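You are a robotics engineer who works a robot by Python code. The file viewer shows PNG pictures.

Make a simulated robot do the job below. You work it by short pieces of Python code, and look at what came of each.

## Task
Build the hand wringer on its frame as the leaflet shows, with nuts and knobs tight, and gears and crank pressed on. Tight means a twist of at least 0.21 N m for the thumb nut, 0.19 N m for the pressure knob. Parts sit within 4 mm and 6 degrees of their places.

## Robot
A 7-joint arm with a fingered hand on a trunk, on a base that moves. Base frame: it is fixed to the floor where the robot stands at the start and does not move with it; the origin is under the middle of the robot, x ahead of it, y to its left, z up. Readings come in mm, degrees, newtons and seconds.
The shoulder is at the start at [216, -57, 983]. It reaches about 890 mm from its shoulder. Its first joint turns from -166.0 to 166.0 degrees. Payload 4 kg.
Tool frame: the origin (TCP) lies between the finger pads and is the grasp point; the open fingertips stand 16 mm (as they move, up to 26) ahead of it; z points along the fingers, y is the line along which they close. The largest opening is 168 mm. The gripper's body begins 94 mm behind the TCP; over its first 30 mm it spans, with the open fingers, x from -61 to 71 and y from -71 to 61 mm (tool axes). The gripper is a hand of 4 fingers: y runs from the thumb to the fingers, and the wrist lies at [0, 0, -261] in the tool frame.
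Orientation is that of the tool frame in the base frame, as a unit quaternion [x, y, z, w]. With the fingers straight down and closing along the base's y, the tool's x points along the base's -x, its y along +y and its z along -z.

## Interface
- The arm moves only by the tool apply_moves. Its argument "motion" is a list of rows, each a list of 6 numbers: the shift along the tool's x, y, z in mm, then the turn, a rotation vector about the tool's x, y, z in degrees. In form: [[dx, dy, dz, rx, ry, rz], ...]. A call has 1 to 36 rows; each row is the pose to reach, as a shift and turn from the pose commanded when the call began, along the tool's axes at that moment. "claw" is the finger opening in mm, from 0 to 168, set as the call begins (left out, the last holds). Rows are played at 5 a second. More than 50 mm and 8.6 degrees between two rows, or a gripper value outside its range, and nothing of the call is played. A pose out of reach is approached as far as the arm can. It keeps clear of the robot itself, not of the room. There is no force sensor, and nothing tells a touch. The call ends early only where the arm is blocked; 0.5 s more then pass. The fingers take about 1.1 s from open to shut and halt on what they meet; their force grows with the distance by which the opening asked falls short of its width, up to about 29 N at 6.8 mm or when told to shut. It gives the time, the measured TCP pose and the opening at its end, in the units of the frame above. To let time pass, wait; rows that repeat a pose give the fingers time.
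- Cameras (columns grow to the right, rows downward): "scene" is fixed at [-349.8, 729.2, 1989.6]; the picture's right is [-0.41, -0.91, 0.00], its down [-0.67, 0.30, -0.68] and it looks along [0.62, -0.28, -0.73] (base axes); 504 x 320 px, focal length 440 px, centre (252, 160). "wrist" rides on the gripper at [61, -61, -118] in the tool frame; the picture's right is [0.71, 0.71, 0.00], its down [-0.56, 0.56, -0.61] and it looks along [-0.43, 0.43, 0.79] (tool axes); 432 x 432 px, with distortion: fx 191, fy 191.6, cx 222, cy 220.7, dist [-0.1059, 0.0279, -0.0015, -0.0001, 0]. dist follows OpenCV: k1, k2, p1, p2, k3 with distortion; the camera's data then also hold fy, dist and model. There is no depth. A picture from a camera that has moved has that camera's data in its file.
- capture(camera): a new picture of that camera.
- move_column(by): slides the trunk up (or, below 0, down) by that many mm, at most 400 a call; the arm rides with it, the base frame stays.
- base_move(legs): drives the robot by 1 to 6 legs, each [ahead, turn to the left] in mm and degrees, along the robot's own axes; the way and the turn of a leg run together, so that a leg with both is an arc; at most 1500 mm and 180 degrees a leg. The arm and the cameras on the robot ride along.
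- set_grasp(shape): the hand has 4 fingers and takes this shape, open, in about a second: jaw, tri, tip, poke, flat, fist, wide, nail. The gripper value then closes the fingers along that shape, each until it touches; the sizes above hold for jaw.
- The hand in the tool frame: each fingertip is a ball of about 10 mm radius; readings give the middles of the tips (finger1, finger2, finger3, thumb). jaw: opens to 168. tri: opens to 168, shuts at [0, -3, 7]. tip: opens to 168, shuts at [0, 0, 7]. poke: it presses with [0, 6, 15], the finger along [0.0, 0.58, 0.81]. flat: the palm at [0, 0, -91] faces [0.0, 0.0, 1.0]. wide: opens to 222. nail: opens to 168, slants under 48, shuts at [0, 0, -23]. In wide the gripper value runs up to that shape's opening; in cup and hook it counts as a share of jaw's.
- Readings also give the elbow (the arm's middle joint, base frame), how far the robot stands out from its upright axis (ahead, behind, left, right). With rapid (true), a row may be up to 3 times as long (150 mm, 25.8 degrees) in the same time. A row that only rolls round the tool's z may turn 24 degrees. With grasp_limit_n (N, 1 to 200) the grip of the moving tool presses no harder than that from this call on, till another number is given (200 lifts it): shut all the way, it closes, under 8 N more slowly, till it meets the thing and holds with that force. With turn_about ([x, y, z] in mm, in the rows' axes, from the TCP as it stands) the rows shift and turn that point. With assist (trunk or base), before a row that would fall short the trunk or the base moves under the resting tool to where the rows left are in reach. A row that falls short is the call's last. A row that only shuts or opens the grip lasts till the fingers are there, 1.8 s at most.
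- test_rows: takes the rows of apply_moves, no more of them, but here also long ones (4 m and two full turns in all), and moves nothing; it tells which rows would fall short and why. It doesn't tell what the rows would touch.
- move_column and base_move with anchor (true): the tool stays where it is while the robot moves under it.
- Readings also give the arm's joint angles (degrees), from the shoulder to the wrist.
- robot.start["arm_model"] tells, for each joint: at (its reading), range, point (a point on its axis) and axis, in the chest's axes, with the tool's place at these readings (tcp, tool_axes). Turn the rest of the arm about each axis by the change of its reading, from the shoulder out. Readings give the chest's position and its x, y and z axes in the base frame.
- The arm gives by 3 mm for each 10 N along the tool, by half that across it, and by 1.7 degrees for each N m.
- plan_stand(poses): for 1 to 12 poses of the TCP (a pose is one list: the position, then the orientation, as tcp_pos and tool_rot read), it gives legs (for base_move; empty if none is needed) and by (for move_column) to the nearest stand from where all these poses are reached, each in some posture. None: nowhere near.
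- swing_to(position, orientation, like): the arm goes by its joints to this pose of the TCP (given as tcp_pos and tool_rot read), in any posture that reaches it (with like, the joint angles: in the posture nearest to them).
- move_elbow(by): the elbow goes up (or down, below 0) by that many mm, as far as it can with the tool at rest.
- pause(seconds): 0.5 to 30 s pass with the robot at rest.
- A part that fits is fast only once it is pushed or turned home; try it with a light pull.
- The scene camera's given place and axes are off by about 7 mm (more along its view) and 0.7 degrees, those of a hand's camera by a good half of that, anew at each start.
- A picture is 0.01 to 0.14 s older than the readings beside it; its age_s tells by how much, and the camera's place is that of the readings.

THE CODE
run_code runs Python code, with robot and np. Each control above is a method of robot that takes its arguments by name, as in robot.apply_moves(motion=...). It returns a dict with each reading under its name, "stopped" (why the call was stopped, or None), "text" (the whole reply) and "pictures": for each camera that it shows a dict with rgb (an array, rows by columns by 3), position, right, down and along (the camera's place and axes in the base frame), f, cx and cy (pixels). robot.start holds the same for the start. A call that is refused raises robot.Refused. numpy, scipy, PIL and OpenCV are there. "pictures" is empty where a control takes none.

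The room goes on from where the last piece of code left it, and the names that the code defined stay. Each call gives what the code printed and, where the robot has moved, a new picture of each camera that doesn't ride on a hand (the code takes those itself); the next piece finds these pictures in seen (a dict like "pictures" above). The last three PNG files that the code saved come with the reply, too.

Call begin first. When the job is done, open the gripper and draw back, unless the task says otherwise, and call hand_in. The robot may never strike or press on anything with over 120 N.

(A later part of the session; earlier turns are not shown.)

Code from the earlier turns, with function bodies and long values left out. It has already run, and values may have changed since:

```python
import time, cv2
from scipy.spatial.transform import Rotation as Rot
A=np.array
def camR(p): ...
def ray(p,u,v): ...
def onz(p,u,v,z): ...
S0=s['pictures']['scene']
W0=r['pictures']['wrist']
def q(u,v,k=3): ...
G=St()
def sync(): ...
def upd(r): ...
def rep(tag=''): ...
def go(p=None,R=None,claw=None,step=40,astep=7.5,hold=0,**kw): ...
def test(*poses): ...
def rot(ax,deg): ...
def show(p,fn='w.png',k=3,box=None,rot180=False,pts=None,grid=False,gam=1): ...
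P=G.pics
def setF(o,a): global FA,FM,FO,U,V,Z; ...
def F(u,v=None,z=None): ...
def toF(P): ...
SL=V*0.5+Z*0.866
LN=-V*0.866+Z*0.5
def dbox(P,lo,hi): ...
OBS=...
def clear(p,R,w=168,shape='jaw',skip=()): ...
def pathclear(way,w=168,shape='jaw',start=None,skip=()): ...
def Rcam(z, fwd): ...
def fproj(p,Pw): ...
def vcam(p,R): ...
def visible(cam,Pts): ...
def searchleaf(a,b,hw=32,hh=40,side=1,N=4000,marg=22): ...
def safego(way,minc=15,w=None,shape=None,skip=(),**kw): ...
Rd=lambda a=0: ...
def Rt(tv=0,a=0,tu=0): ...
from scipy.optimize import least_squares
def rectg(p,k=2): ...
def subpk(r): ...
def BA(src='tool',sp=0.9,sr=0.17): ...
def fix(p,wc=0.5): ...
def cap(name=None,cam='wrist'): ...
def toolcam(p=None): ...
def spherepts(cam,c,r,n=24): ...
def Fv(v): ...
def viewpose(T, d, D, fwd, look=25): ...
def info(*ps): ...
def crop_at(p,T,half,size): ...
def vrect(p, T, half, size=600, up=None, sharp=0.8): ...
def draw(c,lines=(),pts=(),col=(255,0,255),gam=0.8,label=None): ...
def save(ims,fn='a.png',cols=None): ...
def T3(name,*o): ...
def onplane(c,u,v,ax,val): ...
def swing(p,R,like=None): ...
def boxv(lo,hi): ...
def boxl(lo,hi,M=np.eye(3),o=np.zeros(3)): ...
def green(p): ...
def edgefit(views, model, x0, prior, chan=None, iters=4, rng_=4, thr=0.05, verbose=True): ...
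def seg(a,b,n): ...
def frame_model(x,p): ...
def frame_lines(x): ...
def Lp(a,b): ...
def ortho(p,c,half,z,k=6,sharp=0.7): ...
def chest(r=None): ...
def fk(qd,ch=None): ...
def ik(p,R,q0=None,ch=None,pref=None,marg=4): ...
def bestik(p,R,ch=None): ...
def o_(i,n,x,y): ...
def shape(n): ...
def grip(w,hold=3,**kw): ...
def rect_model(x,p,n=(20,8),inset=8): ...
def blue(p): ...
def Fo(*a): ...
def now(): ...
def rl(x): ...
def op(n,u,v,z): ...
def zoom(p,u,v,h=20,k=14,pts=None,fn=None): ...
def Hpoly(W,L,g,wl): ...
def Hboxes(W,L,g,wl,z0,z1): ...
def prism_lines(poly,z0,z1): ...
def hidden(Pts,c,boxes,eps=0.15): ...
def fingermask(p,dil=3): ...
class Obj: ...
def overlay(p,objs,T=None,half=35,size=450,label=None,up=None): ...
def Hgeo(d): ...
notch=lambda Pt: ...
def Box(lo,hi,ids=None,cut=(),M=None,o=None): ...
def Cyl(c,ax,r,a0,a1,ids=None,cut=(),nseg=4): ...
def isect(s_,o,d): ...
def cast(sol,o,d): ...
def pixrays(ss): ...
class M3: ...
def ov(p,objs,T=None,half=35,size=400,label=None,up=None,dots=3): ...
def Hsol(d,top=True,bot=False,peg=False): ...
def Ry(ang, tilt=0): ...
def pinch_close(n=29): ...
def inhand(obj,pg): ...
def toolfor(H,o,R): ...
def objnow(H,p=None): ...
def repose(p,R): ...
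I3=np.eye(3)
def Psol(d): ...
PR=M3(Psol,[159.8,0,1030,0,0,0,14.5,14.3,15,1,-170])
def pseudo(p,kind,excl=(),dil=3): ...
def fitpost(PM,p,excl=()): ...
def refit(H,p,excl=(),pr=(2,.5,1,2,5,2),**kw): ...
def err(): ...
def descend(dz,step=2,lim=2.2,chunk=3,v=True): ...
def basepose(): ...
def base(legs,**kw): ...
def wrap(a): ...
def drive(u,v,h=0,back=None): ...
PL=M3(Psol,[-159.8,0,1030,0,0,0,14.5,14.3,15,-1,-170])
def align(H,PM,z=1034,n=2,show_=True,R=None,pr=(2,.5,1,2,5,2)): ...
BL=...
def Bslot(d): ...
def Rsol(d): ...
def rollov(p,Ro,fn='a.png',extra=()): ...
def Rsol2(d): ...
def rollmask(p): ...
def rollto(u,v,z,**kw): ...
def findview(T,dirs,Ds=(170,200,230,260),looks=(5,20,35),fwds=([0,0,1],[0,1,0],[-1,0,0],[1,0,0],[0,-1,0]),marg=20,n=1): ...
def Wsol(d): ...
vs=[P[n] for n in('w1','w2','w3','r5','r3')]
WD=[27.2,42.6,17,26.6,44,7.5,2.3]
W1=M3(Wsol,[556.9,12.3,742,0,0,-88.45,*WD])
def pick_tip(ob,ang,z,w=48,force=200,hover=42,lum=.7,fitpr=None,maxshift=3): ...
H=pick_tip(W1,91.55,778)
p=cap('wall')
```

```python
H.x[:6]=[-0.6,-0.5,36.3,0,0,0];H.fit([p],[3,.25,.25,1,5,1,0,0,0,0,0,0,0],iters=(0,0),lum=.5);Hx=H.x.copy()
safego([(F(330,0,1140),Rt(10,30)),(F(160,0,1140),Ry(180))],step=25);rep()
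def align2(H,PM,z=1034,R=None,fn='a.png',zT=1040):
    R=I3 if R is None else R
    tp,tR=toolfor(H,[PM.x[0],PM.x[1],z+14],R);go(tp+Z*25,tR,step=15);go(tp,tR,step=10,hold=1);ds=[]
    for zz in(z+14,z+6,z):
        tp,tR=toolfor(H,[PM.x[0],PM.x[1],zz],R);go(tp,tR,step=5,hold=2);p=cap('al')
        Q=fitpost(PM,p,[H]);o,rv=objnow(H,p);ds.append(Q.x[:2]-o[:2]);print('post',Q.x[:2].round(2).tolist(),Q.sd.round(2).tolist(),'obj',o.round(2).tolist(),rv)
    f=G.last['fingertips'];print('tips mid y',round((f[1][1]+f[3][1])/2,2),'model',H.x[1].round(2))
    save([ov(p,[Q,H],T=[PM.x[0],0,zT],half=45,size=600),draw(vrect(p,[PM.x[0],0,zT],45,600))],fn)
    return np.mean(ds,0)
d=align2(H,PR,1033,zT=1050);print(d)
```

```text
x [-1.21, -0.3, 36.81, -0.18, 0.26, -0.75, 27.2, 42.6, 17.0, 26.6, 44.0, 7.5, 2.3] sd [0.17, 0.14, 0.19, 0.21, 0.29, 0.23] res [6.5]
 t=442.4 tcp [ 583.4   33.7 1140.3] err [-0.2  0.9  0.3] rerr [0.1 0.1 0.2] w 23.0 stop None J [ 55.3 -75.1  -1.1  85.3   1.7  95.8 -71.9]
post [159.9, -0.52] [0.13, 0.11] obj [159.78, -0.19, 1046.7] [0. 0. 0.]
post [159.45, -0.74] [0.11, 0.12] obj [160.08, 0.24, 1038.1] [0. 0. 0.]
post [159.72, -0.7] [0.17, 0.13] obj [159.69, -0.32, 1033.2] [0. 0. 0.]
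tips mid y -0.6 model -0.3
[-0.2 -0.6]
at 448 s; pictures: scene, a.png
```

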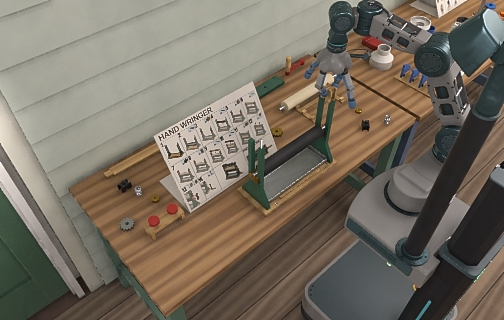

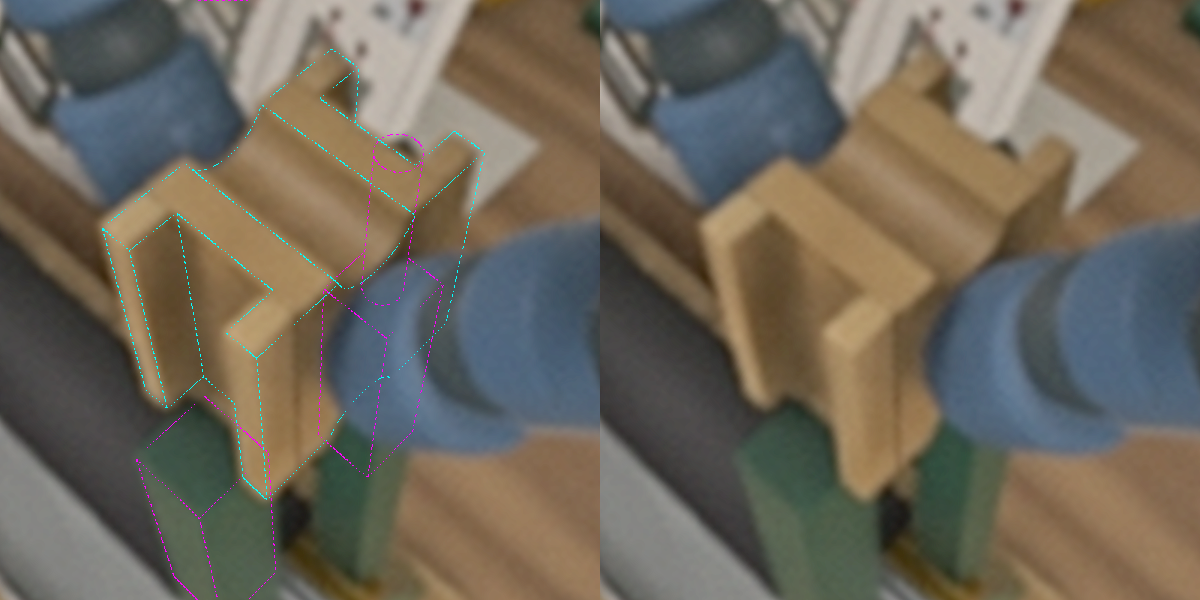

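```python
go(G.p+Fv([d[0],d[1]*.7,0]))
ok=descend(12)
if ok: ok=descend(toF(G.p)[2]-987,step=4,chunk=18)
p=cap();ims=[ov(p,[PR,H],T=toF(G.p),half=45,size=450)]
if ok:
    grip(50,hold=4);go(G.p+Z*30,step=15,claw=75,hold=1);p=cap('w5')
    WR=M3(Wsol,[159.8,0,889,0,0,0,*WD]);ims.append(ov(p,[WR],half=45,size=450));go(G.p+Z*100,step=20)
save(ims,'a.png')
```

```text
z 1066.8 [-0.5  0.8 -0.5] 23.0
z 1063.8 [ 0.8 -0.2 -0.6] 23.0
z 1060.8 [-0.5 -0.3 -1.7] 23.0
z 1057.8 [-0.2  0.9 -0.7] 23.0
z 1039.8 [-0.6  0.5  1.5] 23.4
z 1021.8 [-0.6  0.7 -0.1] 23.4
z 1003.8 [0.3 0.4 0.2] 23.4
z 987.0 [-0.3  1.7  0.8] 23.4
at 461 s; pictures: scene, a.png
```

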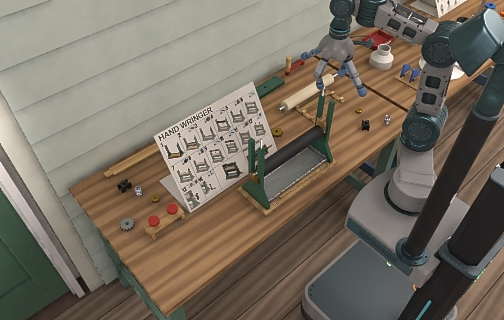

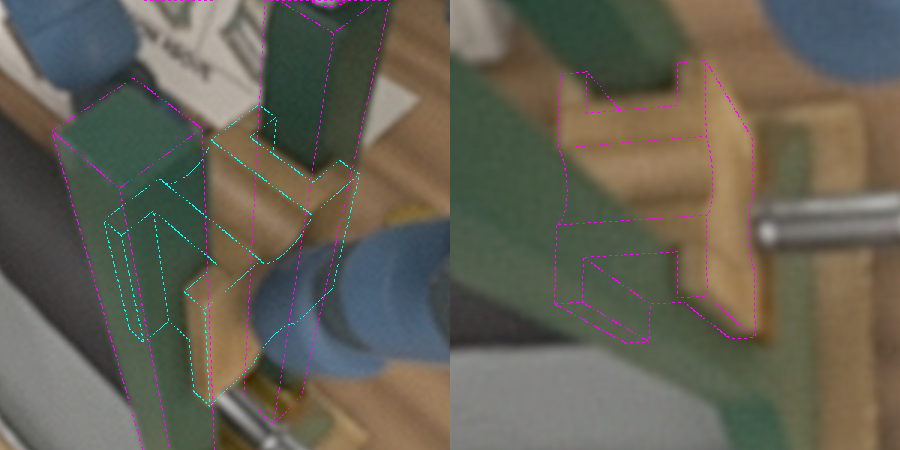

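```python
shape('jaw');grip(168)
safego([(F(250,-20,1130),Ry(180))]);repose(F(380,-60,1050),Rt(0,0))
ok=safego([(F(420,-60,950),Rt(0,-75)),(F(420,-60,900),Rt(0,-150)),(F(420,-60,880),Rt(0,-220))]);rep()
p=cap('tr1');S_=cap('trs',cam='scene')
show(p,'a.png',k=2.5,grid=True);show(S_,'b.png',k=5,box=(290,130,504,320),grid=10);print(G.last['chest position'],toF(G.last['chest position']))
```

```text
like [ 37.5   0.  -16.4 117.2   0.1  79.2 -82.5] 0.0
 t=466.8 tcp [ 591.3 -194.6 1049.4] err [-0.3  0.5 -0.6] rerr [-0.1  0.2  0.1] w 167.5 stop None J [ 37.9  -1.  -16.4 117.2   0.5  79.3 -82.3]
NOT MOVED [(np.float64(113.4), 'rollerD'), (np.float64(110.5), 'rollerD'), (np.float64(112.1), 'rollerD')] would fall short: row 3 (row 3: joint 7 at its end (1 is at the shoulder); short by 3.0 mm and 33.0 degrees; another posture of the arm reaches the last pose; with assist the robot looks for a place from which the rows are in reach)
fingertips at the last pose, as now bent (base frame): [[639.0, -320.0, 873.0], [517.0, -269.0, 873.0], [568.0, -146.0, 873.0], [690.0, -198.0, 873.0]]
 t=466.8 tcp [ 591.3 -194.6 1049.4] err [-0.3  0.5 -0.6] rerr [-0.1  0.2  0.1] w 167.5 stop None J [ 37.9  -1.  -16.4 117.2   0.5  79.3 -82.3]
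[144.9, -70.1, 1067.6] [ 128.1 -449.5 1067.6]
at 467 s; pictures: scene, a.png, b.png
```

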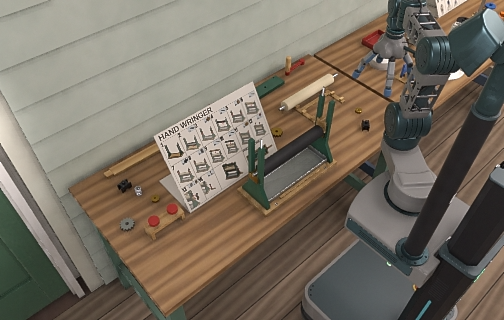

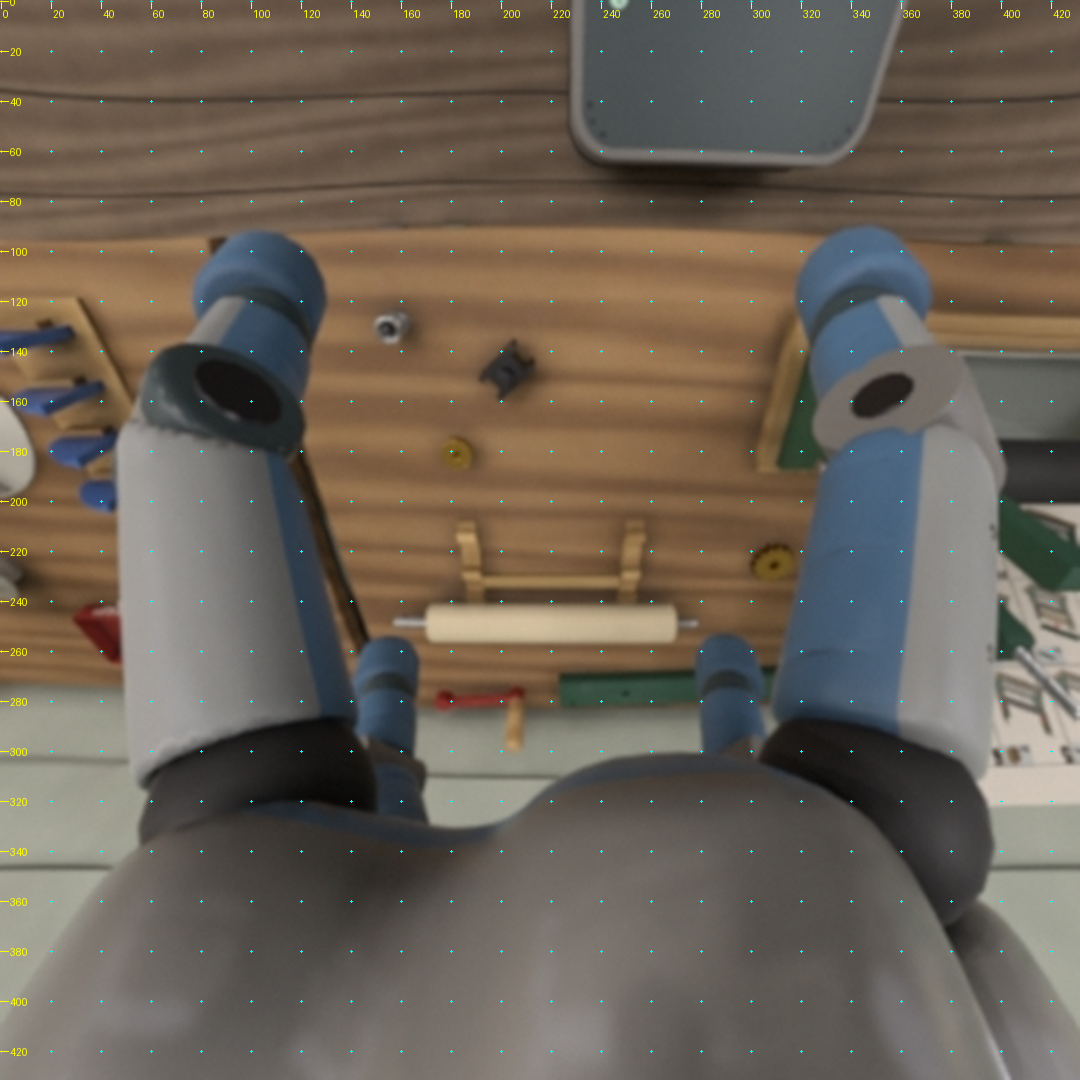

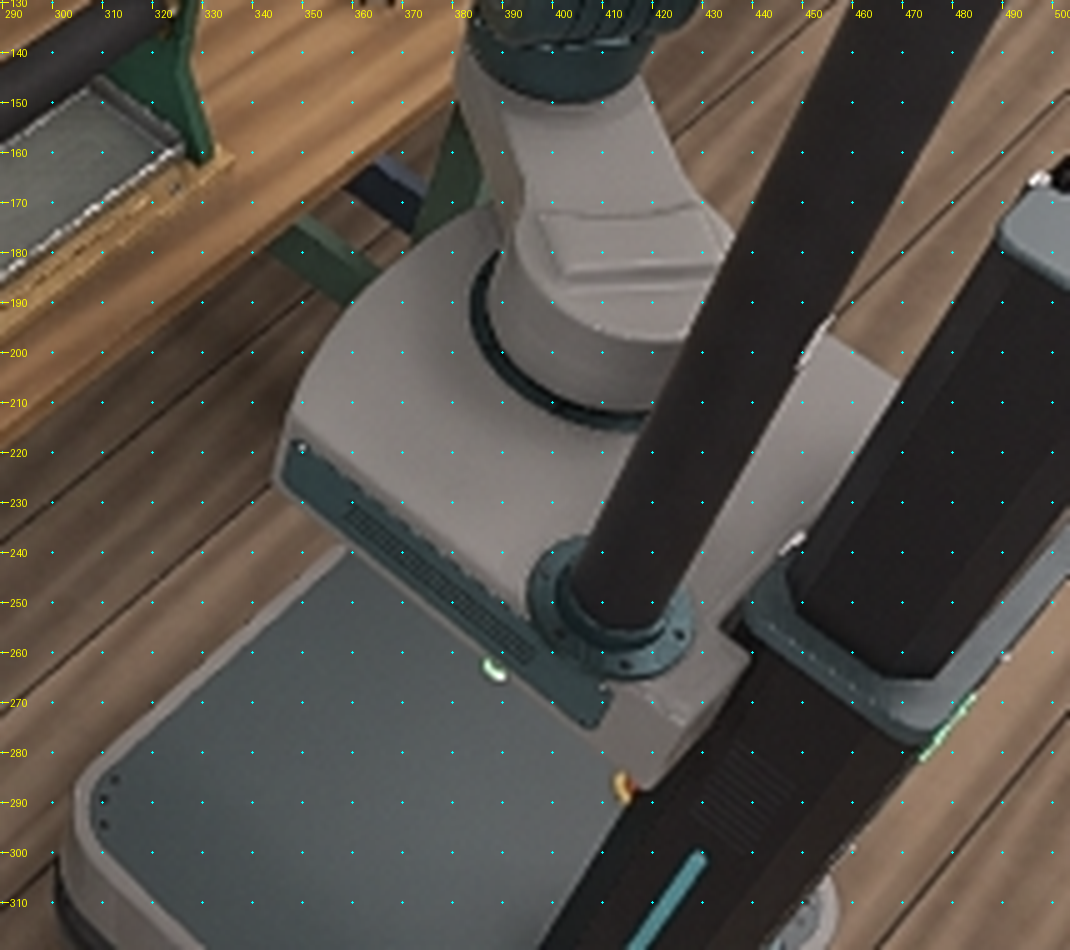

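```python
kn=[(F(-159.8,-21.5,1066),(785,421)),(F(-124.5,-67,760),(828,611)),(Lp(0,0),(571,636)),(Lp(429,0),(835,460)),(Lp(429,303),(759,244)),(Lp(0,303),(461,407)),(F(510,-58,772),(1162,348)),(F(474,58,752),(1075,330)),(F(-598,-84,763),(493,881))]
def scam(x):
    d=dict(S0);C=Rot.from_rotvec(np.radians(x[3:])).as_matrix()@camR(S0);d.update(position=S0['position']+x[:3],right=C[:,0],down=C[:,1],along=C[:,2]);return d
so=least_squares(lambda x:np.concatenate([(fproj(scam(x),A([k[0] for k in kn]))-A([q(*k[1]) for k in kn])).ravel()*2,x[:3]/7,x[3:]/.7]),np.zeros(6),loss='soft_l1');print(so.x,so.fun[:18]/2)
SC=scam(so.x)
def scene(name=None):
    d=dict(SC);d['rgb']=robot.capture(camera='scene')['pictures']['scene']['rgb']
    if name: P[name]=d
    return d
cp,cR=chest()
for z in(760,780,800,820,840):
    print(z,[ (cR.T@(onz(SC,u,v,z)-cp))[:2].round(0).tolist() for u,v in((384,190),(410,215),(348,213),(362,188),(380,174),(412,263),(412,249))])
for u,v in((345,226),(417,287)):
    print([ (cR.T@(onz(SC,u,v,z)-cp))[:2].round(0).tolist() for z in(680,700,720,740,760)])
```

```text
[ 4.2  5.7  5.6  0.3  1.2 -0. ] [-0.1 -1.5  0.2 -0.7 -1.   3.   0.9  0.7  0.6  0.1 -1.4  2.2 -0.1  0.3  0.1 -0.4  0.  -1.6]
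760 [[168.0, -73.0], [45.0, -52.0], [189.0, 99.0], [226.0, -22.0], [223.0, -122.0], [-65.0, 95.0], [-36.0, 53.0]]
780 [[162.0, -57.0], [40.0, -37.0], [182.0, 112.0], [219.0, -7.0], [216.0, -105.0], [-68.0, 108.0], [-39.0, 67.0]]
800 [[156.0, -41.0], [36.0, -21.0], [176.0, 125.0], [211.0, 9.0], [209.0, -89.0], [-71.0, 121.0], [-43.0, 81.0]]
820 [[149.0, -25.0], [31.0, -5.0], [169.0, 138.0], [204.0, 24.0], [202.0, -72.0], [-73.0, 134.0], [-46.0, 95.0]]
840 [[143.0, -9.0], [27.0, 10.0], [162.0, 151.0], [197.0, 39.0], [194.0, -55.0], [-76.0, 148.0], [-49.0, 109.0]]
[[187.0, 97.0], [181.0, 109.0], [175.0, 121.0], [168.0, 134.0], [162.0, 146.0]]
[[-115.0, 101.0], [-117.0, 113.0], [-118.0, 126.0], [-120.0, 138.0], [-122.0, 151.0]]
at 467 s; pictures: none, as the robot has not moved
```

```python
print('leg L',[toF(onz(P['ov4'],u,v,0)) for u,v in((269,95.5),(268,107))],[toF(onz(P['ov2'],u,v,0)) for u,v in((285,99.5),(283,108))],toF(onz(W0,*q(825,455),0)))
print('leg R',[toF(onz(P['ov4'],u,v,0)) for u,v in((53,101),(57,112))],toF(onz(SC,*q(1103,668),0)),toF(onz(SC,*q(1085,655),0)))
print('front edge',toF(onz(P['ov4'],200,109,742)),toF(onz(P['t1'],222,fproj(P['t1'],F(-400,-125,756))[0][1],742)))
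# wall: clapboard lines seen from two heights
for n in('L1','q1','r1','tr1','wall'):
    p=P[n];col=p['rgb'][:,205:235].astype(float).mean(1);g=col.mean(1);o=[]
    for v in range(150,300):
        if g[v]==g[v-3:v+4].min() and min(g[v-4],g[v+4])-g[v]>8 and col[v-5,1]>col[v-5,0]-2 and col[v+5,1]>col[v+5,0]-2: o.append([round(onplane(p,220,v,1,vv_)[2]) for vv_ in(490,540)])
    print(n,toF(p['position']),o)
```

```text
leg L [array([-559. ,  -97.4,    0. ]), array([-560.5,  -45.3,    0. ])] [array([-566.9, -100.7,    0. ]), array([-563.5,  -53.4,    0. ])] [-565.7  -97.8    0. ]
leg R [array([559. , -97.1,   0. ]), array([564.1, -46. ,   0. ])] [ 562.2 -111.5    0. ] [559.9 -72.3   0. ]
front edge [-293.1 -125.7  742. ] [-399.3 -125.   742. ]
L1 [-16.9  65.2 994.2] [[1117, 1132]]
q1 [ 380.3  -43.3 1019.3] []
r1 [ 431.7  -95.3 1015.4] []
tr1 [ 380.8 -143.4 1165.3] []
wall [ 380.6  -39.2 1089.5] [[1119, 1122]]
at 467 s; pictures: none, as the robot has not moved
```

```python
OBS['wall']=([-3000,495,0],[3000,900,3000]);OBS['table']=([-622,-125,0],[622,488,742])
def park():
    (u,v),h=basepose();T=F(u,v,0)+Fv(rot([0,0,1],h)@A([0,390,1170]))
    if toF(G.p)[2]<1130:
        f=toF(G.p);safego([(F(f[0],min(f[1],v+480),1135),G.R)])
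    R=rot([0,0,1],h)@Rt(12,0);repose(T,R)
park()
drive(-265,-470,0)
r=upd(robot.move_column(by=G.last['trunk travel left (down, up)'][1]-2));sync();print(r['chest position'],r['trunk travel left (down, up)'])
```

```text
like [  0.1  -0.  -41.7 110.4   0.   99.4 -45.1] 0.0
 t=470.1 tcp [ 514.4   42.9 1169.9] err [ 0.7 -1.7 -0.1] rerr [-0.1 -0.1 -0.2] w 167.5 stop None J [ -0.1   0.4 -41.8 110.3  -0.7  99.5 -44.3]
[[0.0, -87.5], [-393.7, 0.0], [0.0, 87.6]]
base (array([-260.2, -463.5]), 0.4399999999999977) None clock: 479.9
[14.7, 295.7, 1104.4] [-588.0, 2.0]
at 481 s; pictures: scene
```

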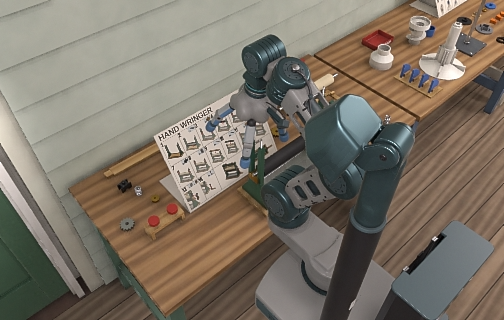

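```python
(u,v),h=basepose();base([[-353-v,0]]);print(toF(G.last['chest position']))
def armclear(qd=None,ch=None,skip=()):
    qd=G.last['joint angles'] if qd is None else qd;_,_,pt,ax=fk(qd,ch);S=[]
    S+=[[*(pt[1]+Z*dz),70] for dz in(-40,20,80)]
    for a,b,r in((pt[2],pt[3],58),(pt[3],pt[4],55),(pt[4],pt[5],55)): S+=[[*(a+(b-a)*t),r] for t in np.linspace(0,1,6)]
    S=A(S);Cf=toF(S[:,:3]);o={n:(dbox(Cf,*b)-S[:,3]).min() for n,b in OBS.items() if n not in skip}
    o['leaf']=(dbox((S[:,:3]-Lp(0,0))@np.stack([U,SL,LN],1),[0,0,-5],[430,304,0])-S[:,3]).min();n=min(o,key=o.get);return round(o[n]),n
OBS['gus1']=([-290,150,740],[-265,297,830]);OBS['gus2']=([-45,150,740],[-15,297,830])
print(armclear())
for w_ in[(F(-260,250,1100),Rt(20)),(F(-240,380,960),Rt(10)),(F(-230,355,850),Ry(90)),(F(-230,355,778),Ry(90)),(F(-310,440,765),Rt(20))]:
    qq,e=bestik(*w_);print(qq,round(e,1),armclear(qq),clear(*w_,w=50,shape='tip'))
repose(F(-260,200,1130),Rt(25));print(armclear())
```

```text
base (array([-262.1, -353.9]), 0.4399999999999977) None clock: 482.2
[-261.  -352.5 1104. ]
(65, 'postL')
[  0.5  -0.   -7.8 109.8  -0.1  58.1 -45.1] 0.0 (64, 'postL') (np.float64(77.2), 'leaf')
[  2.4  -0.1  36.2  76.7  -0.6  57.1 -46.4] 0.0 (60, 'postL') (np.float64(16.4), 'wall')
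[ 3.1 -0.  50.7 73.8  0.  55.6 -2.8] 0.0 (59, 'postL') (np.float64(15.2), 'leaf')
[ 3.1 -0.  60.2 71.9  0.  48.  -2.8] 0.0 (37, 'leaf') (np.float64(18.0), 'table')
[ -4.3   0.2  64.   71.1   1.7  25.  -41.5] 0.0 (16, 'leaf') (np.float64(-40.8), 'wall')
like [  0.6  -0.1 -23.6 119.4  -0.2  59.3 -45. ] 0.0
 t=483.7 tcp [ 648.5  492.3 1129.7] err [-1.5 -0.9 -0.3] rerr [-0.1  0.3  0.3] w 167.5 stop None J [  0.3   1.  -23.4 119.   -1.2  59.8 -45.1]
(64, 'postL')
at 484 s; pictures: scene
```

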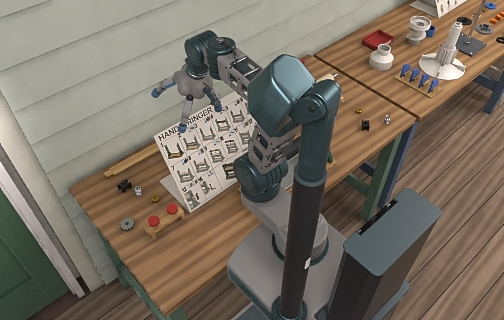

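```python
def sg(way,minc=15,amin=12,**kw):
    # hand and arm clearance check, then move waypoint by waypoint
    for p_,R in way:
        qq,e=ik(A(p_,float),R,pref=A(G.last['joint angles']));ac=armclear(qq,skip=kw.get('skip',()))
        if e<2 and ac[0]<amin: print('ARM CLOSE',ac,qq);return False
        if not safego([(p_,R)],minc,**kw): return False
        ac=armclear(skip=kw.get('skip',()))
        if ac[0]<amin+10: print('arm',ac)
    return True
if sg([(F(-250,340,1090),Rt(18,0)),(F(-260,365,1060),Rt(15,80)),(F(-260,372,970),Rt(8,88))]):
    rep();p=cap('bk3');print(armclear())
    if sg([(F(-260,365,1060),Rt(15,80)),(F(-280,365,1060),Rt(15,-80)),(F(-290,372,970),Rt(8,-88))]):
        rep();cap('bk4');print(armclear())
        save([ortho(P[n],(-290,370),(270,130),760,2.2) for n in('bk3','bk4')],'a.png',1)
```

```text
t=489.0 tcp [814.9 544.5 970.1] err [0.6 0.2 0.1] rerr [-0.1 -0.   0. ] w 167.5 stop None J [   5.2   -6.6   35.8   75.     0.7   61.3 -131.9]
(55, 'postL')
 t=495.8 tcp [804.7 571.7 968.1] err [-0.7 -1.2 -1.9] rerr [ 0.  -0.1 -0.1] w 167.5 stop None J [-6.7  6.  35.7 75.4  0.3 60.8 43.8]
(80, 'postL')
at 496 s; pictures: scene, a.png
```

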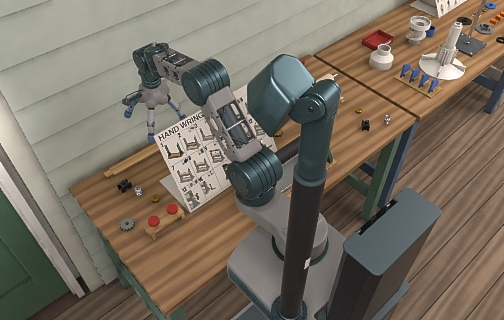

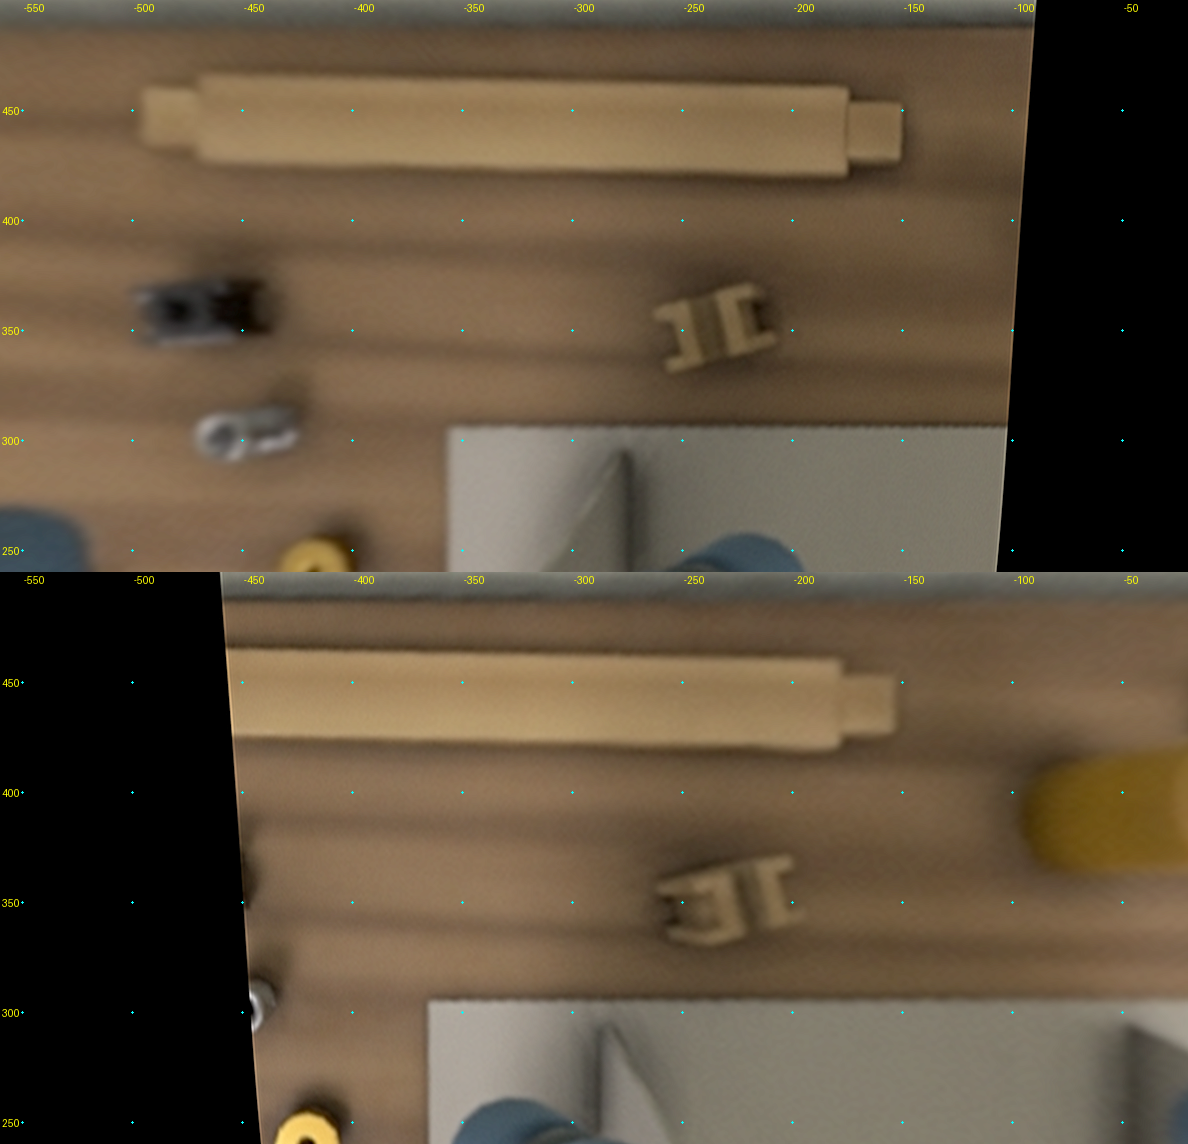

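```python
W2=M3(Wsol,[-234,352,742,0,0,-74,*WD]);W2.fit([P['bk3'],P['bk4']],[5,5,0,0,0,5]+[0]*7,iters=(2,1,0),lum=.7)
for g,u0 in(('gus1',-283),('gus2',-40)):
    OBS.pop(g,None)
    for i,(zz,vv_) in enumerate(((790,296),(830,283),(870,272),(910,261),(960,250))): OBS[g+str(i)]=([u0-6,225,740],[u0+6,vv_,zz])
OBS['oil']=([-80,360,740],[-25,416,835]);OBS['spout']=([-95,375,800],[-40,405,890])
ang=W2.x[5]
shape('tip');grip(56)
way=[(F(-260,372,1040),Rt(10,-100)),(F(-240,372,1000),Ry(ang)),(F(-238,372,880),Ry(ang)),(F(*W2.x[:2],822),Ry(ang))]
print(pathclear(way+[(F(*W2.x[:2],778),Ry(ang))],56,'tip'),test(*way)[:300])
save([ov(P[n],[W2],half=42) for n in('bk3','bk4')],'a.png')
```

```text
x [-232.79, 351.48, 742.0, 0.0, 0.0, -74.65, 27.2, 42.6, 17.0, 26.6, 44.0, 7.5, 2.3] sd [0.14, 0.09, 0.28] res [3.0, 4.0]
[(np.float64(4.1), 'leaf'), (np.float64(-11.9), 'wall'), (np.float64(12.4), 'spout'), (np.float64(7.2), 'spout'), (np.float64(7.2), 'spout')] every row is in reach
fingertips at the last pose, as now bent (base frame): [[869.0, 408.0, 835.0], [771.0, 492.0, 815.0], [736.0, 617.0, 835.0], [834.0, 532.0, 816.0]]
at 499 s; pictures: scene, a.png
```

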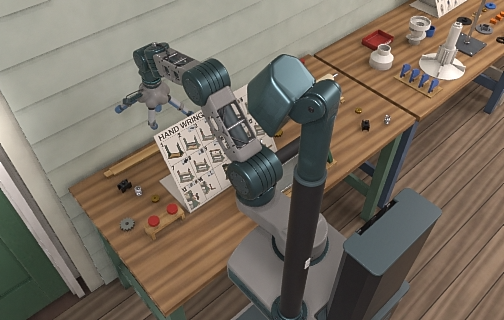

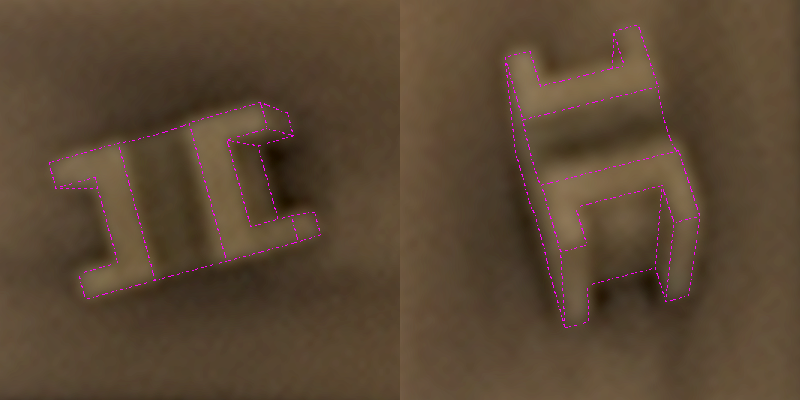

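```python
tc=toolcam(P['c19'])
def tplane(u,v,ax,val):
    o,d=ray(tc,u,v);return o+d*(val-o[ax])/d[ax]
for off in(9,11,13):
    print(off,'thumb',[tplane(u,v,0,off)[1:].round(0).tolist() for u,v in((95,155),(143,181),(95,156))],'f1',[tplane(u,v,1,-off)[::2].round(0).tolist() for u,v in((353.5,158),(302,180),(386,149))])
S1=scene();d=cv2.absdiff(S1['rgb'],P['trs']['rgb']);save([cv2.resize(x[100:230,140:290],None,fx=3,fy=3,interpolation=cv2.INTER_CUBIC) for x in(P['trs']['rgb'],S1['rgb'],np.clip(d.astype(int)*3,0,255).astype(np.uint8))],'a.png')
```

```text
9 thumb [[-78.0, -47.0], [-58.0, -42.0], [-77.0, -47.0]] f1 [[77.0, -48.0], [58.0, -40.0], [85.0, -55.0]]
11 thumb [[-77.0, -50.0], [-58.0, -45.0], [-77.0, -50.0]] f1 [[76.0, -51.0], [58.0, -43.0], [84.0, -57.0]]
13 thumb [[-76.0, -52.0], [-58.0, -48.0], [-76.0, -53.0]] f1 [[75.0, -54.0], [58.0, -46.0], [83.0, -59.0]]
at 499 s; pictures: a.png
```

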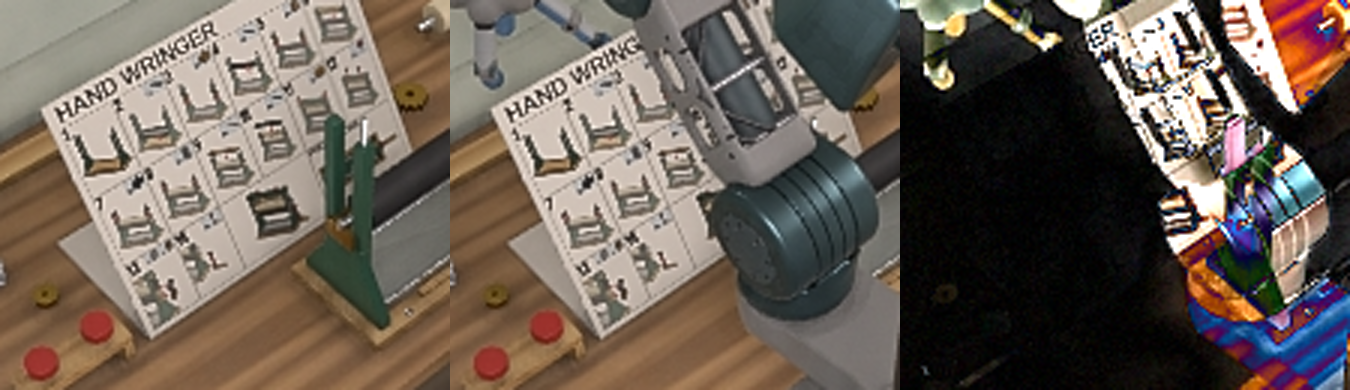

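```python
def fingerpts(r,z=7.):
    b=A([44,-106.]);t=A([r,z]);L1,L2=64.5,60.;d=np.linalg.norm(t-b);e=(t-b)/d;a=(L1*L1-L2*L2+d*d)/(2*d);h=np.sqrt(max(L1*L1-a*a,0));k=b+e*a+A([e[1],-e[0]])*h
    return [(*(b+(k-b)*s_),14) for s_ in(0,.25,.5,.75,1)]+[(*(k+(t-k)*s_),rr) for s_,rr in((.25,12),(.5,11),(.75,12.5),(1,9.5))]
_HS={}
def handsph(w=168,shape='jaw'):
    key=(round(w),shape)
    if key not in _HS:
        S=[]
        for i,d in enumerate([(1,0),(0,1),(-1,0),(0,-1)]):
            fs=fingerpts(w/2+9) if not(shape in('tip','nail') and i in(0,2)) else fingerpts(124,-13)+fingerpts(97,5)
            S+=[[d[0]*r_,d[1]*r_,z_,q_] for r_,z_,q_ in fs]+[[d[0]*32,d[1]*32,-122,30]]
        S+=[[0,0,-140,48],[61,-61,-125,22],[45,-45,-150,20],[0,0,-190,45],[0,0,-261,62]];_HS[key]=A(S,float)
    return _HS[key]
u,v=W2.x[:2]
way=[(F(-290,372,1050),G.R),(F(-270,345,1060),Rt(10,-100)),(F(-250,345,1055),Rt(8,-200)),(F(-240,365,1040),Ry(ang)),(F(-238,365,880),Ry(ang)),(F(u,v,822),Ry(ang))]
print(pathclear(way+[(F(u,v,778),Ry(ang))],56,'tip'),test(*way)[:300])
```

```text
[(np.float64(15.8), 'leaf'), (np.float64(31.9), 'leaf'), (np.float64(20.3), 'wall'), (np.float64(33.0), 'wall'), (np.float64(14.1), 'spout'), (np.float64(8.7), 'spout'), (np.float64(8.7), 'spout')] every row is in reach
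fingertips at the last pose, as now bent (base frame): [[869.0, 408.0, 835.0], [771.0, 492.0, 815.0], [736.0, 617.0, 835.0], [834.0, 532.0, 816.0]]
at 499 s; pictures: scene
```

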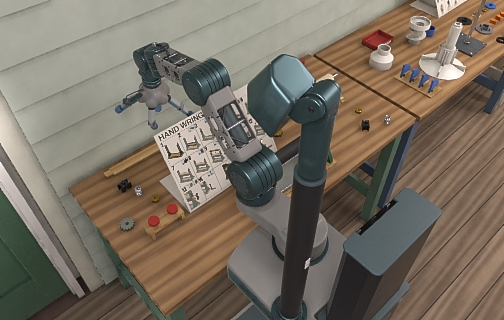

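```python
def qr2(u,v,k=2.5): return q(432*k-1-u,432*k-1-v,k)
a=q(959-470,879-305,4);T3('spout',(P['bk2'],a[0]+100,a[1]+90),(P['bk1'],*qr2(391,403)),(P['r1'],*qr2(22,222)))
a=q(959-432,879-378,4);T3('neck',(P['bk2'],a[0]+100,a[1]+90),(P['bk1'],*qr2(378,440)),(P['r1'],*qr2(57,272)))
```

```text
spout [-53.4 389.1 873.9] [1.1 1.4 1.1]
neck [-56.3 389.  829.5] [4.7 6.8 2.2]
at 499 s; pictures: none, as the robot has not moved
```

```python
OBS['spout']=([-60,383,800],[-47,395,878])
ok=sg(way,minc=12,step=20);rep();print(armclear(),G.last['chest position'])
p=cap('hov');o2=M3(Wsol,W2.x.copy());o2.fit([p],[5,5,0,0,0,5]+[0]*7,iters=(1.5,0),lum=.7)
save([cv2.resize(p['rgb'],(500,500)),ov(p,[o2],half=42,size=500)],'a.png')
```

```text
t=508.8 tcp [801.3 511.3 822.1] err [-1.4 -0.9  0.1] rerr [-0.1  0.2  0.2] w 55.3 stop None J [-24.   35.6  58.8  64.7  -0.2  56.6 153.4]
(65, 'leaf') [122.5, 329.4, 1106.2]
x [-231.75, 350.52, 742.0, 0.0, 0.0, -76.42, 27.2, 42.6, 17.0, 26.6, 44.0, 7.5, 2.3] sd [0.15, 0.12, 0.38] res [4.7]
at 509 s; pictures: scene, a.png
```

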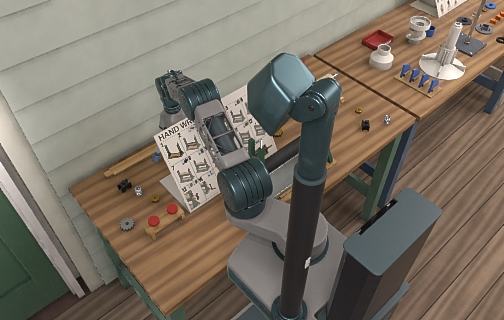

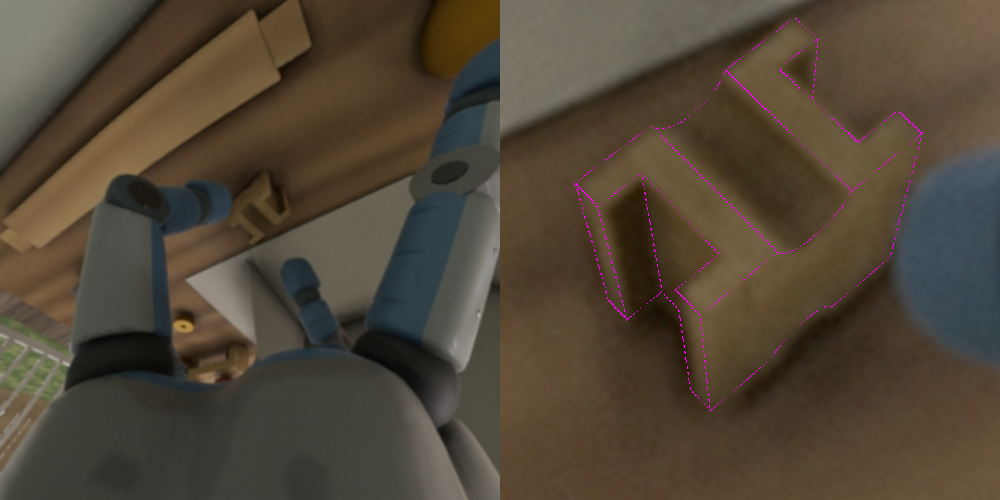

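```python
W2.x[:2]=[-232.1,350.9];W2.x[5]=-75.3;u,v=W2.x[:2]
go(F(u,v,795),Ry(-75.3),step=10,claw=48);print(armclear());go(F(u,v,780),step=5,hold=2);now();print(armclear())
grip(0,hold=5);now();pg=cap('pg');go(F(u,v,805),step=6);H=inhand(W2,pg);H.R0=np.round(H.R0)
ok=sg([(F(-238,365,880),G.R),(F(-240,365,1045),G.R),(F(-250,345,1060),Rt(8,-200)),(F(-260,300,1090),Rt(25,-130)),(F(-260,280,1100),Rt(42,-45)),(F(-260,280,1100),Rt(42,0))],minc=12,step=20);rep()
f=G.last['fingertips'];H.x[1]=(f[1][1]+f[3][1])/2;print(H.x[:3]);H.x[2]+=.5
p=cap('wall');H.fit([p],[3,.25,.25,1,5,1,0,0,0,0,0,0,0],iters=(1.5,0,0),lum=.5)
save([ov(p,[H],size=500,T=toF(G.p+G.R[:,2]*12))],'a.png')
```

```text
(45, 'leaf')
F [-232.4  350.8  780.7] cmd [-232.1  350.9  780. ] w 48.5 tips [[123.9, -0.1, -13.1], [0.4, 33.0, 7.0], [-124.6, -0.8, -13.2], [-0.2, -33.8, 6.7]]
(34, 'leaf')
F [-232.5  350.8  780.8] cmd [-232.1  350.9  780. ] w 24.6 tips [[99.1, 0.2, 4.0], [0.3, 20.4, 6.0], [-99.2, -0.2, 4.1], [-0.3, -19.1, 5.4]]
NOT MOVED [(np.float64(49.3), 'leaf')] would fall short: row 1 (row 1: joint 4, 5 at its end (1 is at the shoulder); short by 18.0 mm and 75.0 degrees; another posture of the arm reaches the last pose; with assist the robot looks for a place from which the rows are in reach)
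fingertips at the last pose, as now bent (base frame): [[701.0, 611.0, 1096.0], [744.0, 523.0, 1109.0], [758.0, 425.0, 1096.0], [716.0, 514.0, 1084.0]]
 t=522.7 tcp [ 745.6  522.8 1089. ] err [ 0.1 -0.1 -1. ] rerr [-0.3 -0.  -0.2] w 24.4 stop None J [-65.2  76.   60.4   4.1  78.7  94.1  -3. ]
[ 0.2  0.6 38.4]
x [-0.5, 0.78, 38.83, 0.82, 1.57, -0.53, 27.2, 42.6, 17.0, 26.6, 44.0, 7.5, 2.3] sd [0.53, 0.22, 0.23, 0.36, 0.75, 0.43] res [8.9]
at 523 s; pictures: scene, a.png
```

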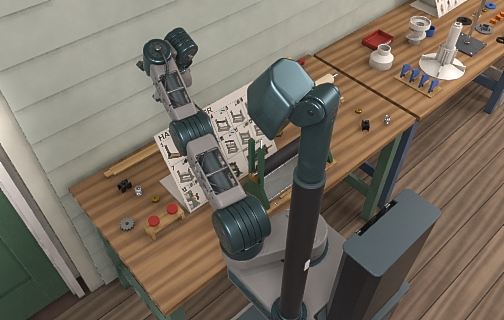

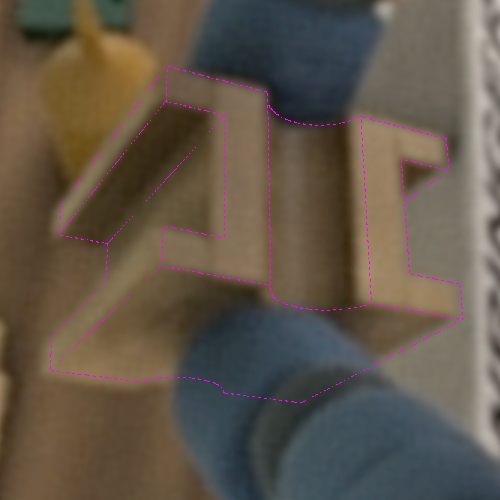

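```python
def jclear(q1,skip=(),w=None,shape_=None):
    q0=A(G.last['joint angles']);w=G.last['grip_width'] if w is None else w;sh=shape_ or G.last['shape'];n=max(6,int(abs(q1-q0).max()/4));hc=[];ac=[];zs=[]
    for t in np.linspace(0,1,n):
        qq=q0+(q1-q0)*t;a,b,_,_=fk(qq);hc.append(clear(a,b,w,sh,skip));ac.append(armclear(qq,skip=skip));zs.append(a[2])
    return min(hc),min(ac),round(min(zs))
def jgo(p,R,minc=25,amin=15,skip=(),zmin=0,qq=None):
    p=A(p,float)
    if qq is None:
        qq,e=bestik(p,R)
        if e>1: print('NO IK',qq,e);return False
    hc,ac,zl=jclear(qq,skip)
    if hc[0]<minc or ac[0]<amin or zl<zmin: print('JGO BLOCKED',hc,ac,zl,qq);return False
    swing(p,R,qq);print('jgo',toF(p),'J',A(G.last['joint angles']),'err',err(),hc,ac,G.last['stopped']);return True
go(G.p+Z*0)
base([[-90,0]])
ok=jgo(F(-260,190,1120),Rt(42,0))
p=cap('wall');f=G.last['fingertips'];H.x[:6]=[0,(f[1][1]+f[3][1])/2,38.9,0,0,0];H.fit([p],[3,.25,.25,1,5,1,0,0,0,0,0,0,0],iters=(1.5,0,0),lum=.5)
save([ov(p,[H],size=500,T=toF(G.p+G.R[:,2]*12))],'a.png')
```

```text
base (array([-261.5, -442.1]), 0.03999999999999915) None clock: 525.7
Traceback (most recent call last):
  File "code89", line 17, in <module>
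    ok=jgo(F(-260,190,1120),Rt(42,0))
  File "code89", line 14, in jgo
    swing(p,R,qq);print('jgo',toF(p),'J',A(G.last['joint angles']),'err',err(),hc,ac,G.last['stopped']);return True
    ~~~~~^^^^^^^^
  File "code25", line 4, in swing
    r=upd(robot.swing_to(position=[float(x) for x in p],orientation=[float(x) for x in Rot.from_matrix(R).as_quat()],**k))
          ~~~~~~~~~~~~~~^^^^^^^^^^^^^^^^^^^^^^^^^^^^^^^^^^^^^^^^^^^^^^^^^^^^^^^^^^^^^^^^^^^^^^^^^^^^^^^^^^^^^^^^^^^^^^^^^
Refused: it found no way there; nothing moved
at 526 s; pictures: scene
```

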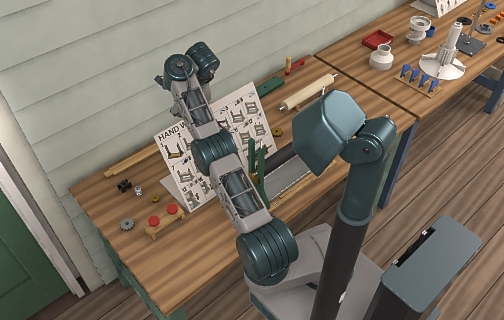

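```python
def swing2(p,R,qq,depth=0):
    try: swing(p,R,qq)
    except robot.Refused as e_:
        if depth>=2: raise
        qm=(A(G.last['joint angles'])+qq)/2;a,b,_,_=fk(qm);swing2(a,b,qm,depth+1);swing2(p,R,qq,depth+1)
def jgo(p,R,minc=25,amin=15,skip=(),zmin=0,qq=None):
    p=A(p,float)
    if qq is None:
        qq,e=bestik(p,R)
        if e>1: print('NO IK',qq,e);return False
    hc,ac,zl=jclear(qq,skip)
    if hc[0]<minc or ac[0]<amin or zl<zmin: print('JGO BLOCKED',hc,ac,zl,qq);return False
    swing2(p,R,qq);print('jgo',toF(p),'J',A(G.last['joint angles']),'err',err(),hc,ac,G.last['stopped']);return True
qq,e=bestik(F(-260,190,1120),Rt(42,0));print(qq,jclear(qq),[toF(fk(A(G.last['joint angles'])*(1-t)+qq*t)[0]) for t in(.25,.5,.75)])
ok=jgo(F(-260,190,1120),Rt(42,0))
p=cap('wall');f=G.last['fingertips'];H.x[:6]=[0,(f[1][1]+f[3][1])/2,38.9,0,0,0];H.fit([p],[3,.25,.25,1,5,1,0,0,0,0,0,0,0],iters=(1.5,0,0),lum=.5)
save([ov(p,[H],size=500,T=toF(G.p+G.R[:,2]*12))],'a.png')
```

```text
[  0.3  -0.  -19.5 125.4  -0.   32.1 -45. ] ((np.float64(81.1), 'postL'), (138, 'postL'), 1091) [array([-207. ,  227.5, 1134.9]), array([-182.4,  244.5, 1165.5]), array([-201.1,  240.9, 1160.9])]
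jgo [-260.  190. 1120.] J [ -0.3   1.5 -19.6 125.5  -0.8  32.  -45.4] err [1.2 0.9 0.4] (np.float64(81.1), 'postL') (138, 'postL') None
x [-1.13, 0.5, 39.14, 0.97, -0.29, -0.24, 27.2, 42.6, 17.0, 26.6, 44.0, 7.5, 2.3] sd [0.17, 0.13, 0.2, 0.2, 0.29, 0.23] res [7.0]
at 530 s; pictures: scene, a.png
```

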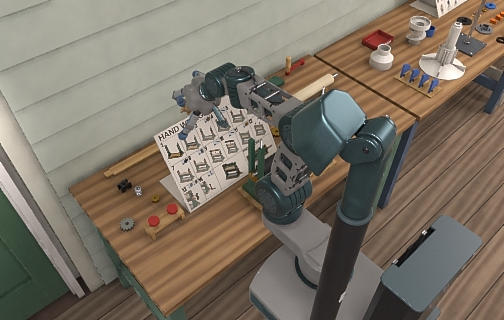

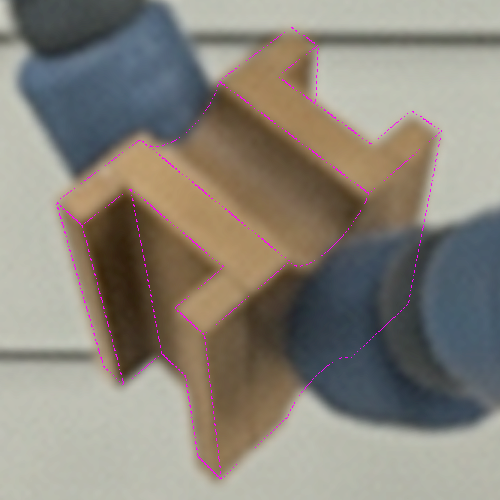

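```python
R180=rot([0,0,1],180)
ok=jgo(F(-160,0,1150),Ry(180))
if ok: d=align2(H,PL,1033,R=R180,zT=1050);print(d,armclear())
```

```text
jgo [-160.    0. 1150.] J [  15.1   -0.9  -19.8  106.3    2.9   93.4 -106.7] err [-0.6  0.3 -0.4] (np.float64(40.2), 'studL') (128, 'postL') None
post [-159.66, 0.19] [0.17, 0.13] obj [-158.74, 0.32, 1047.08] [   0.3    0.2 -179.9]
post [-159.3, 0.24] [0.15, 0.13] obj [-158.96, 0.13, 1039.13] [   0.3    0.2 -179.9]
post [-159.44, 0.24] [0.13, 0.11] obj [-160.12, 0.06, 1033.03] [   0.3    0.1 -179.9]
tips mid y 0.15 model 0.5
[-0.2  0. ] (137, 'postL')
at 539 s; pictures: scene, a.png
```

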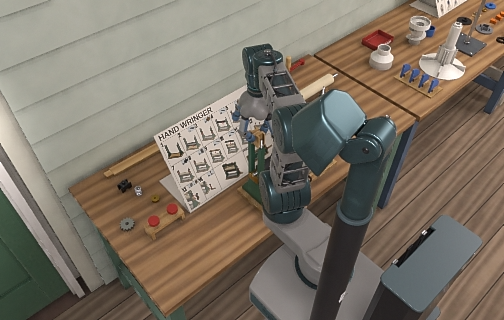

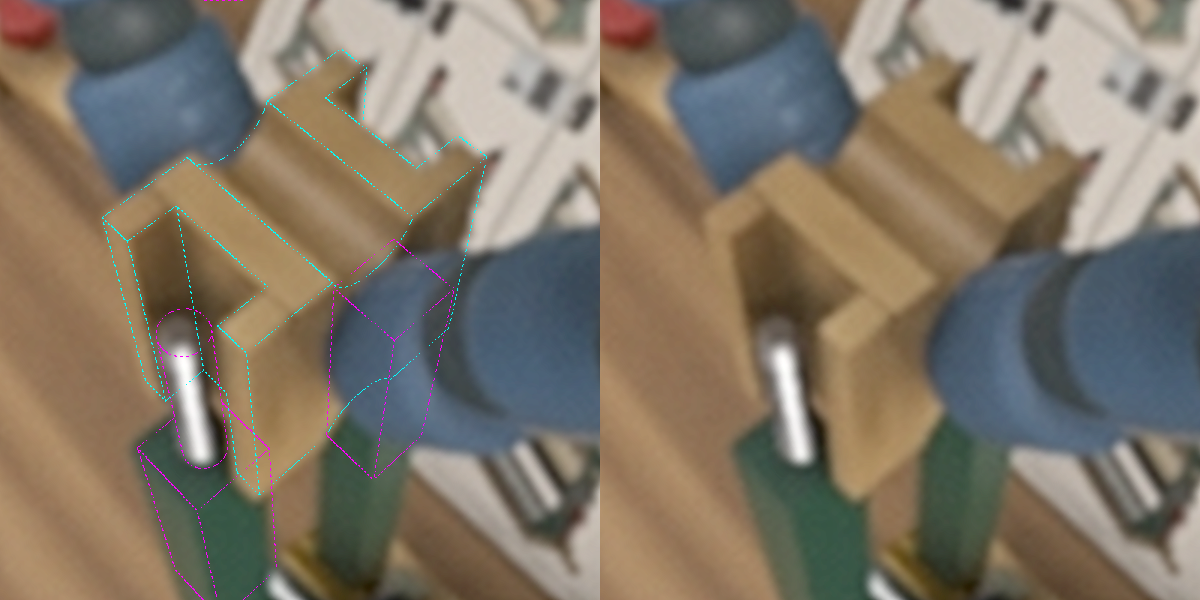

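```python
def insert_drop(zrel=987,first=12):
    ok=descend(first)
    if ok: ok=descend(toF(G.p)[2]-zrel,step=4,chunk=20)
    if not ok: print('STUCK');return False
    grip(50,hold=4);go(G.p+Z*30,step=15,claw=70,hold=1);cap('drop');go(F(*toF(G.p)[:2],1125),step=20);return True
go(G.p+Fv([d[0],d[1],0]))
if insert_drop():
    shape('jaw');grip(168)
    if jgo(F(-290,0,1100),Rt(0,-75)) and sg([(F(-285,0,960),Rt(0,-75))]):
        p=cap('lb');WL=M3(Wsol,[-159.8,0,889,0,0,0,*WD])
        save([ov(p,[WL,BL],T=[-173,0,900],half=45,size=550),draw(vrect(p,[-173,0,900],45,550))],'a.png')
```

```text
z 1069.1 [ 1.7 -0.1  2.3] 24.4
STUCK
at 540 s; pictures: scene
```

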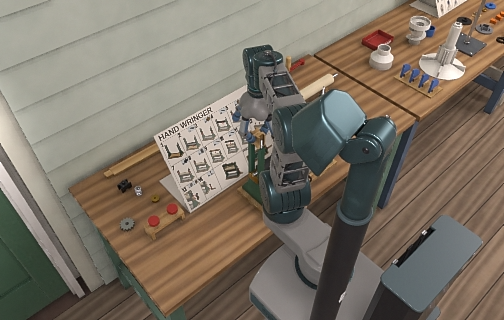

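```python
p=cap();ims=[ov(p,[PL,H],T=[-160,0,1045],half=40,size=500)]
go(G.p+Z*4,step=2,hold=1);print(err())
for i in range(7):
    go(G.p-Z*1.3,hold=1);print(round(toF(G.p)[2],1),err())
    if err()[2]>2.6: break
p=cap();ims.append(ov(p,[PL,H],T=[-160,0,1045],half=40,size=500));save(ims,'a.png')
```

```text
[1.6 0.6 0.6]
1071.8 [-0.4 -0.3  0.3]
1070.5 [-0.2 -0.   0.9]
1069.2 [ 0.8 -1.   1.1]
1067.9 [ 0.1  0.1 -1.3]
1066.6 [ 0.5  0.1 -0.3]
1065.3 [-0.7 -0.5  0.4]
1064.0 [-0.7 -0.4  0.9]
at 544 s; pictures: scene, a.png
```

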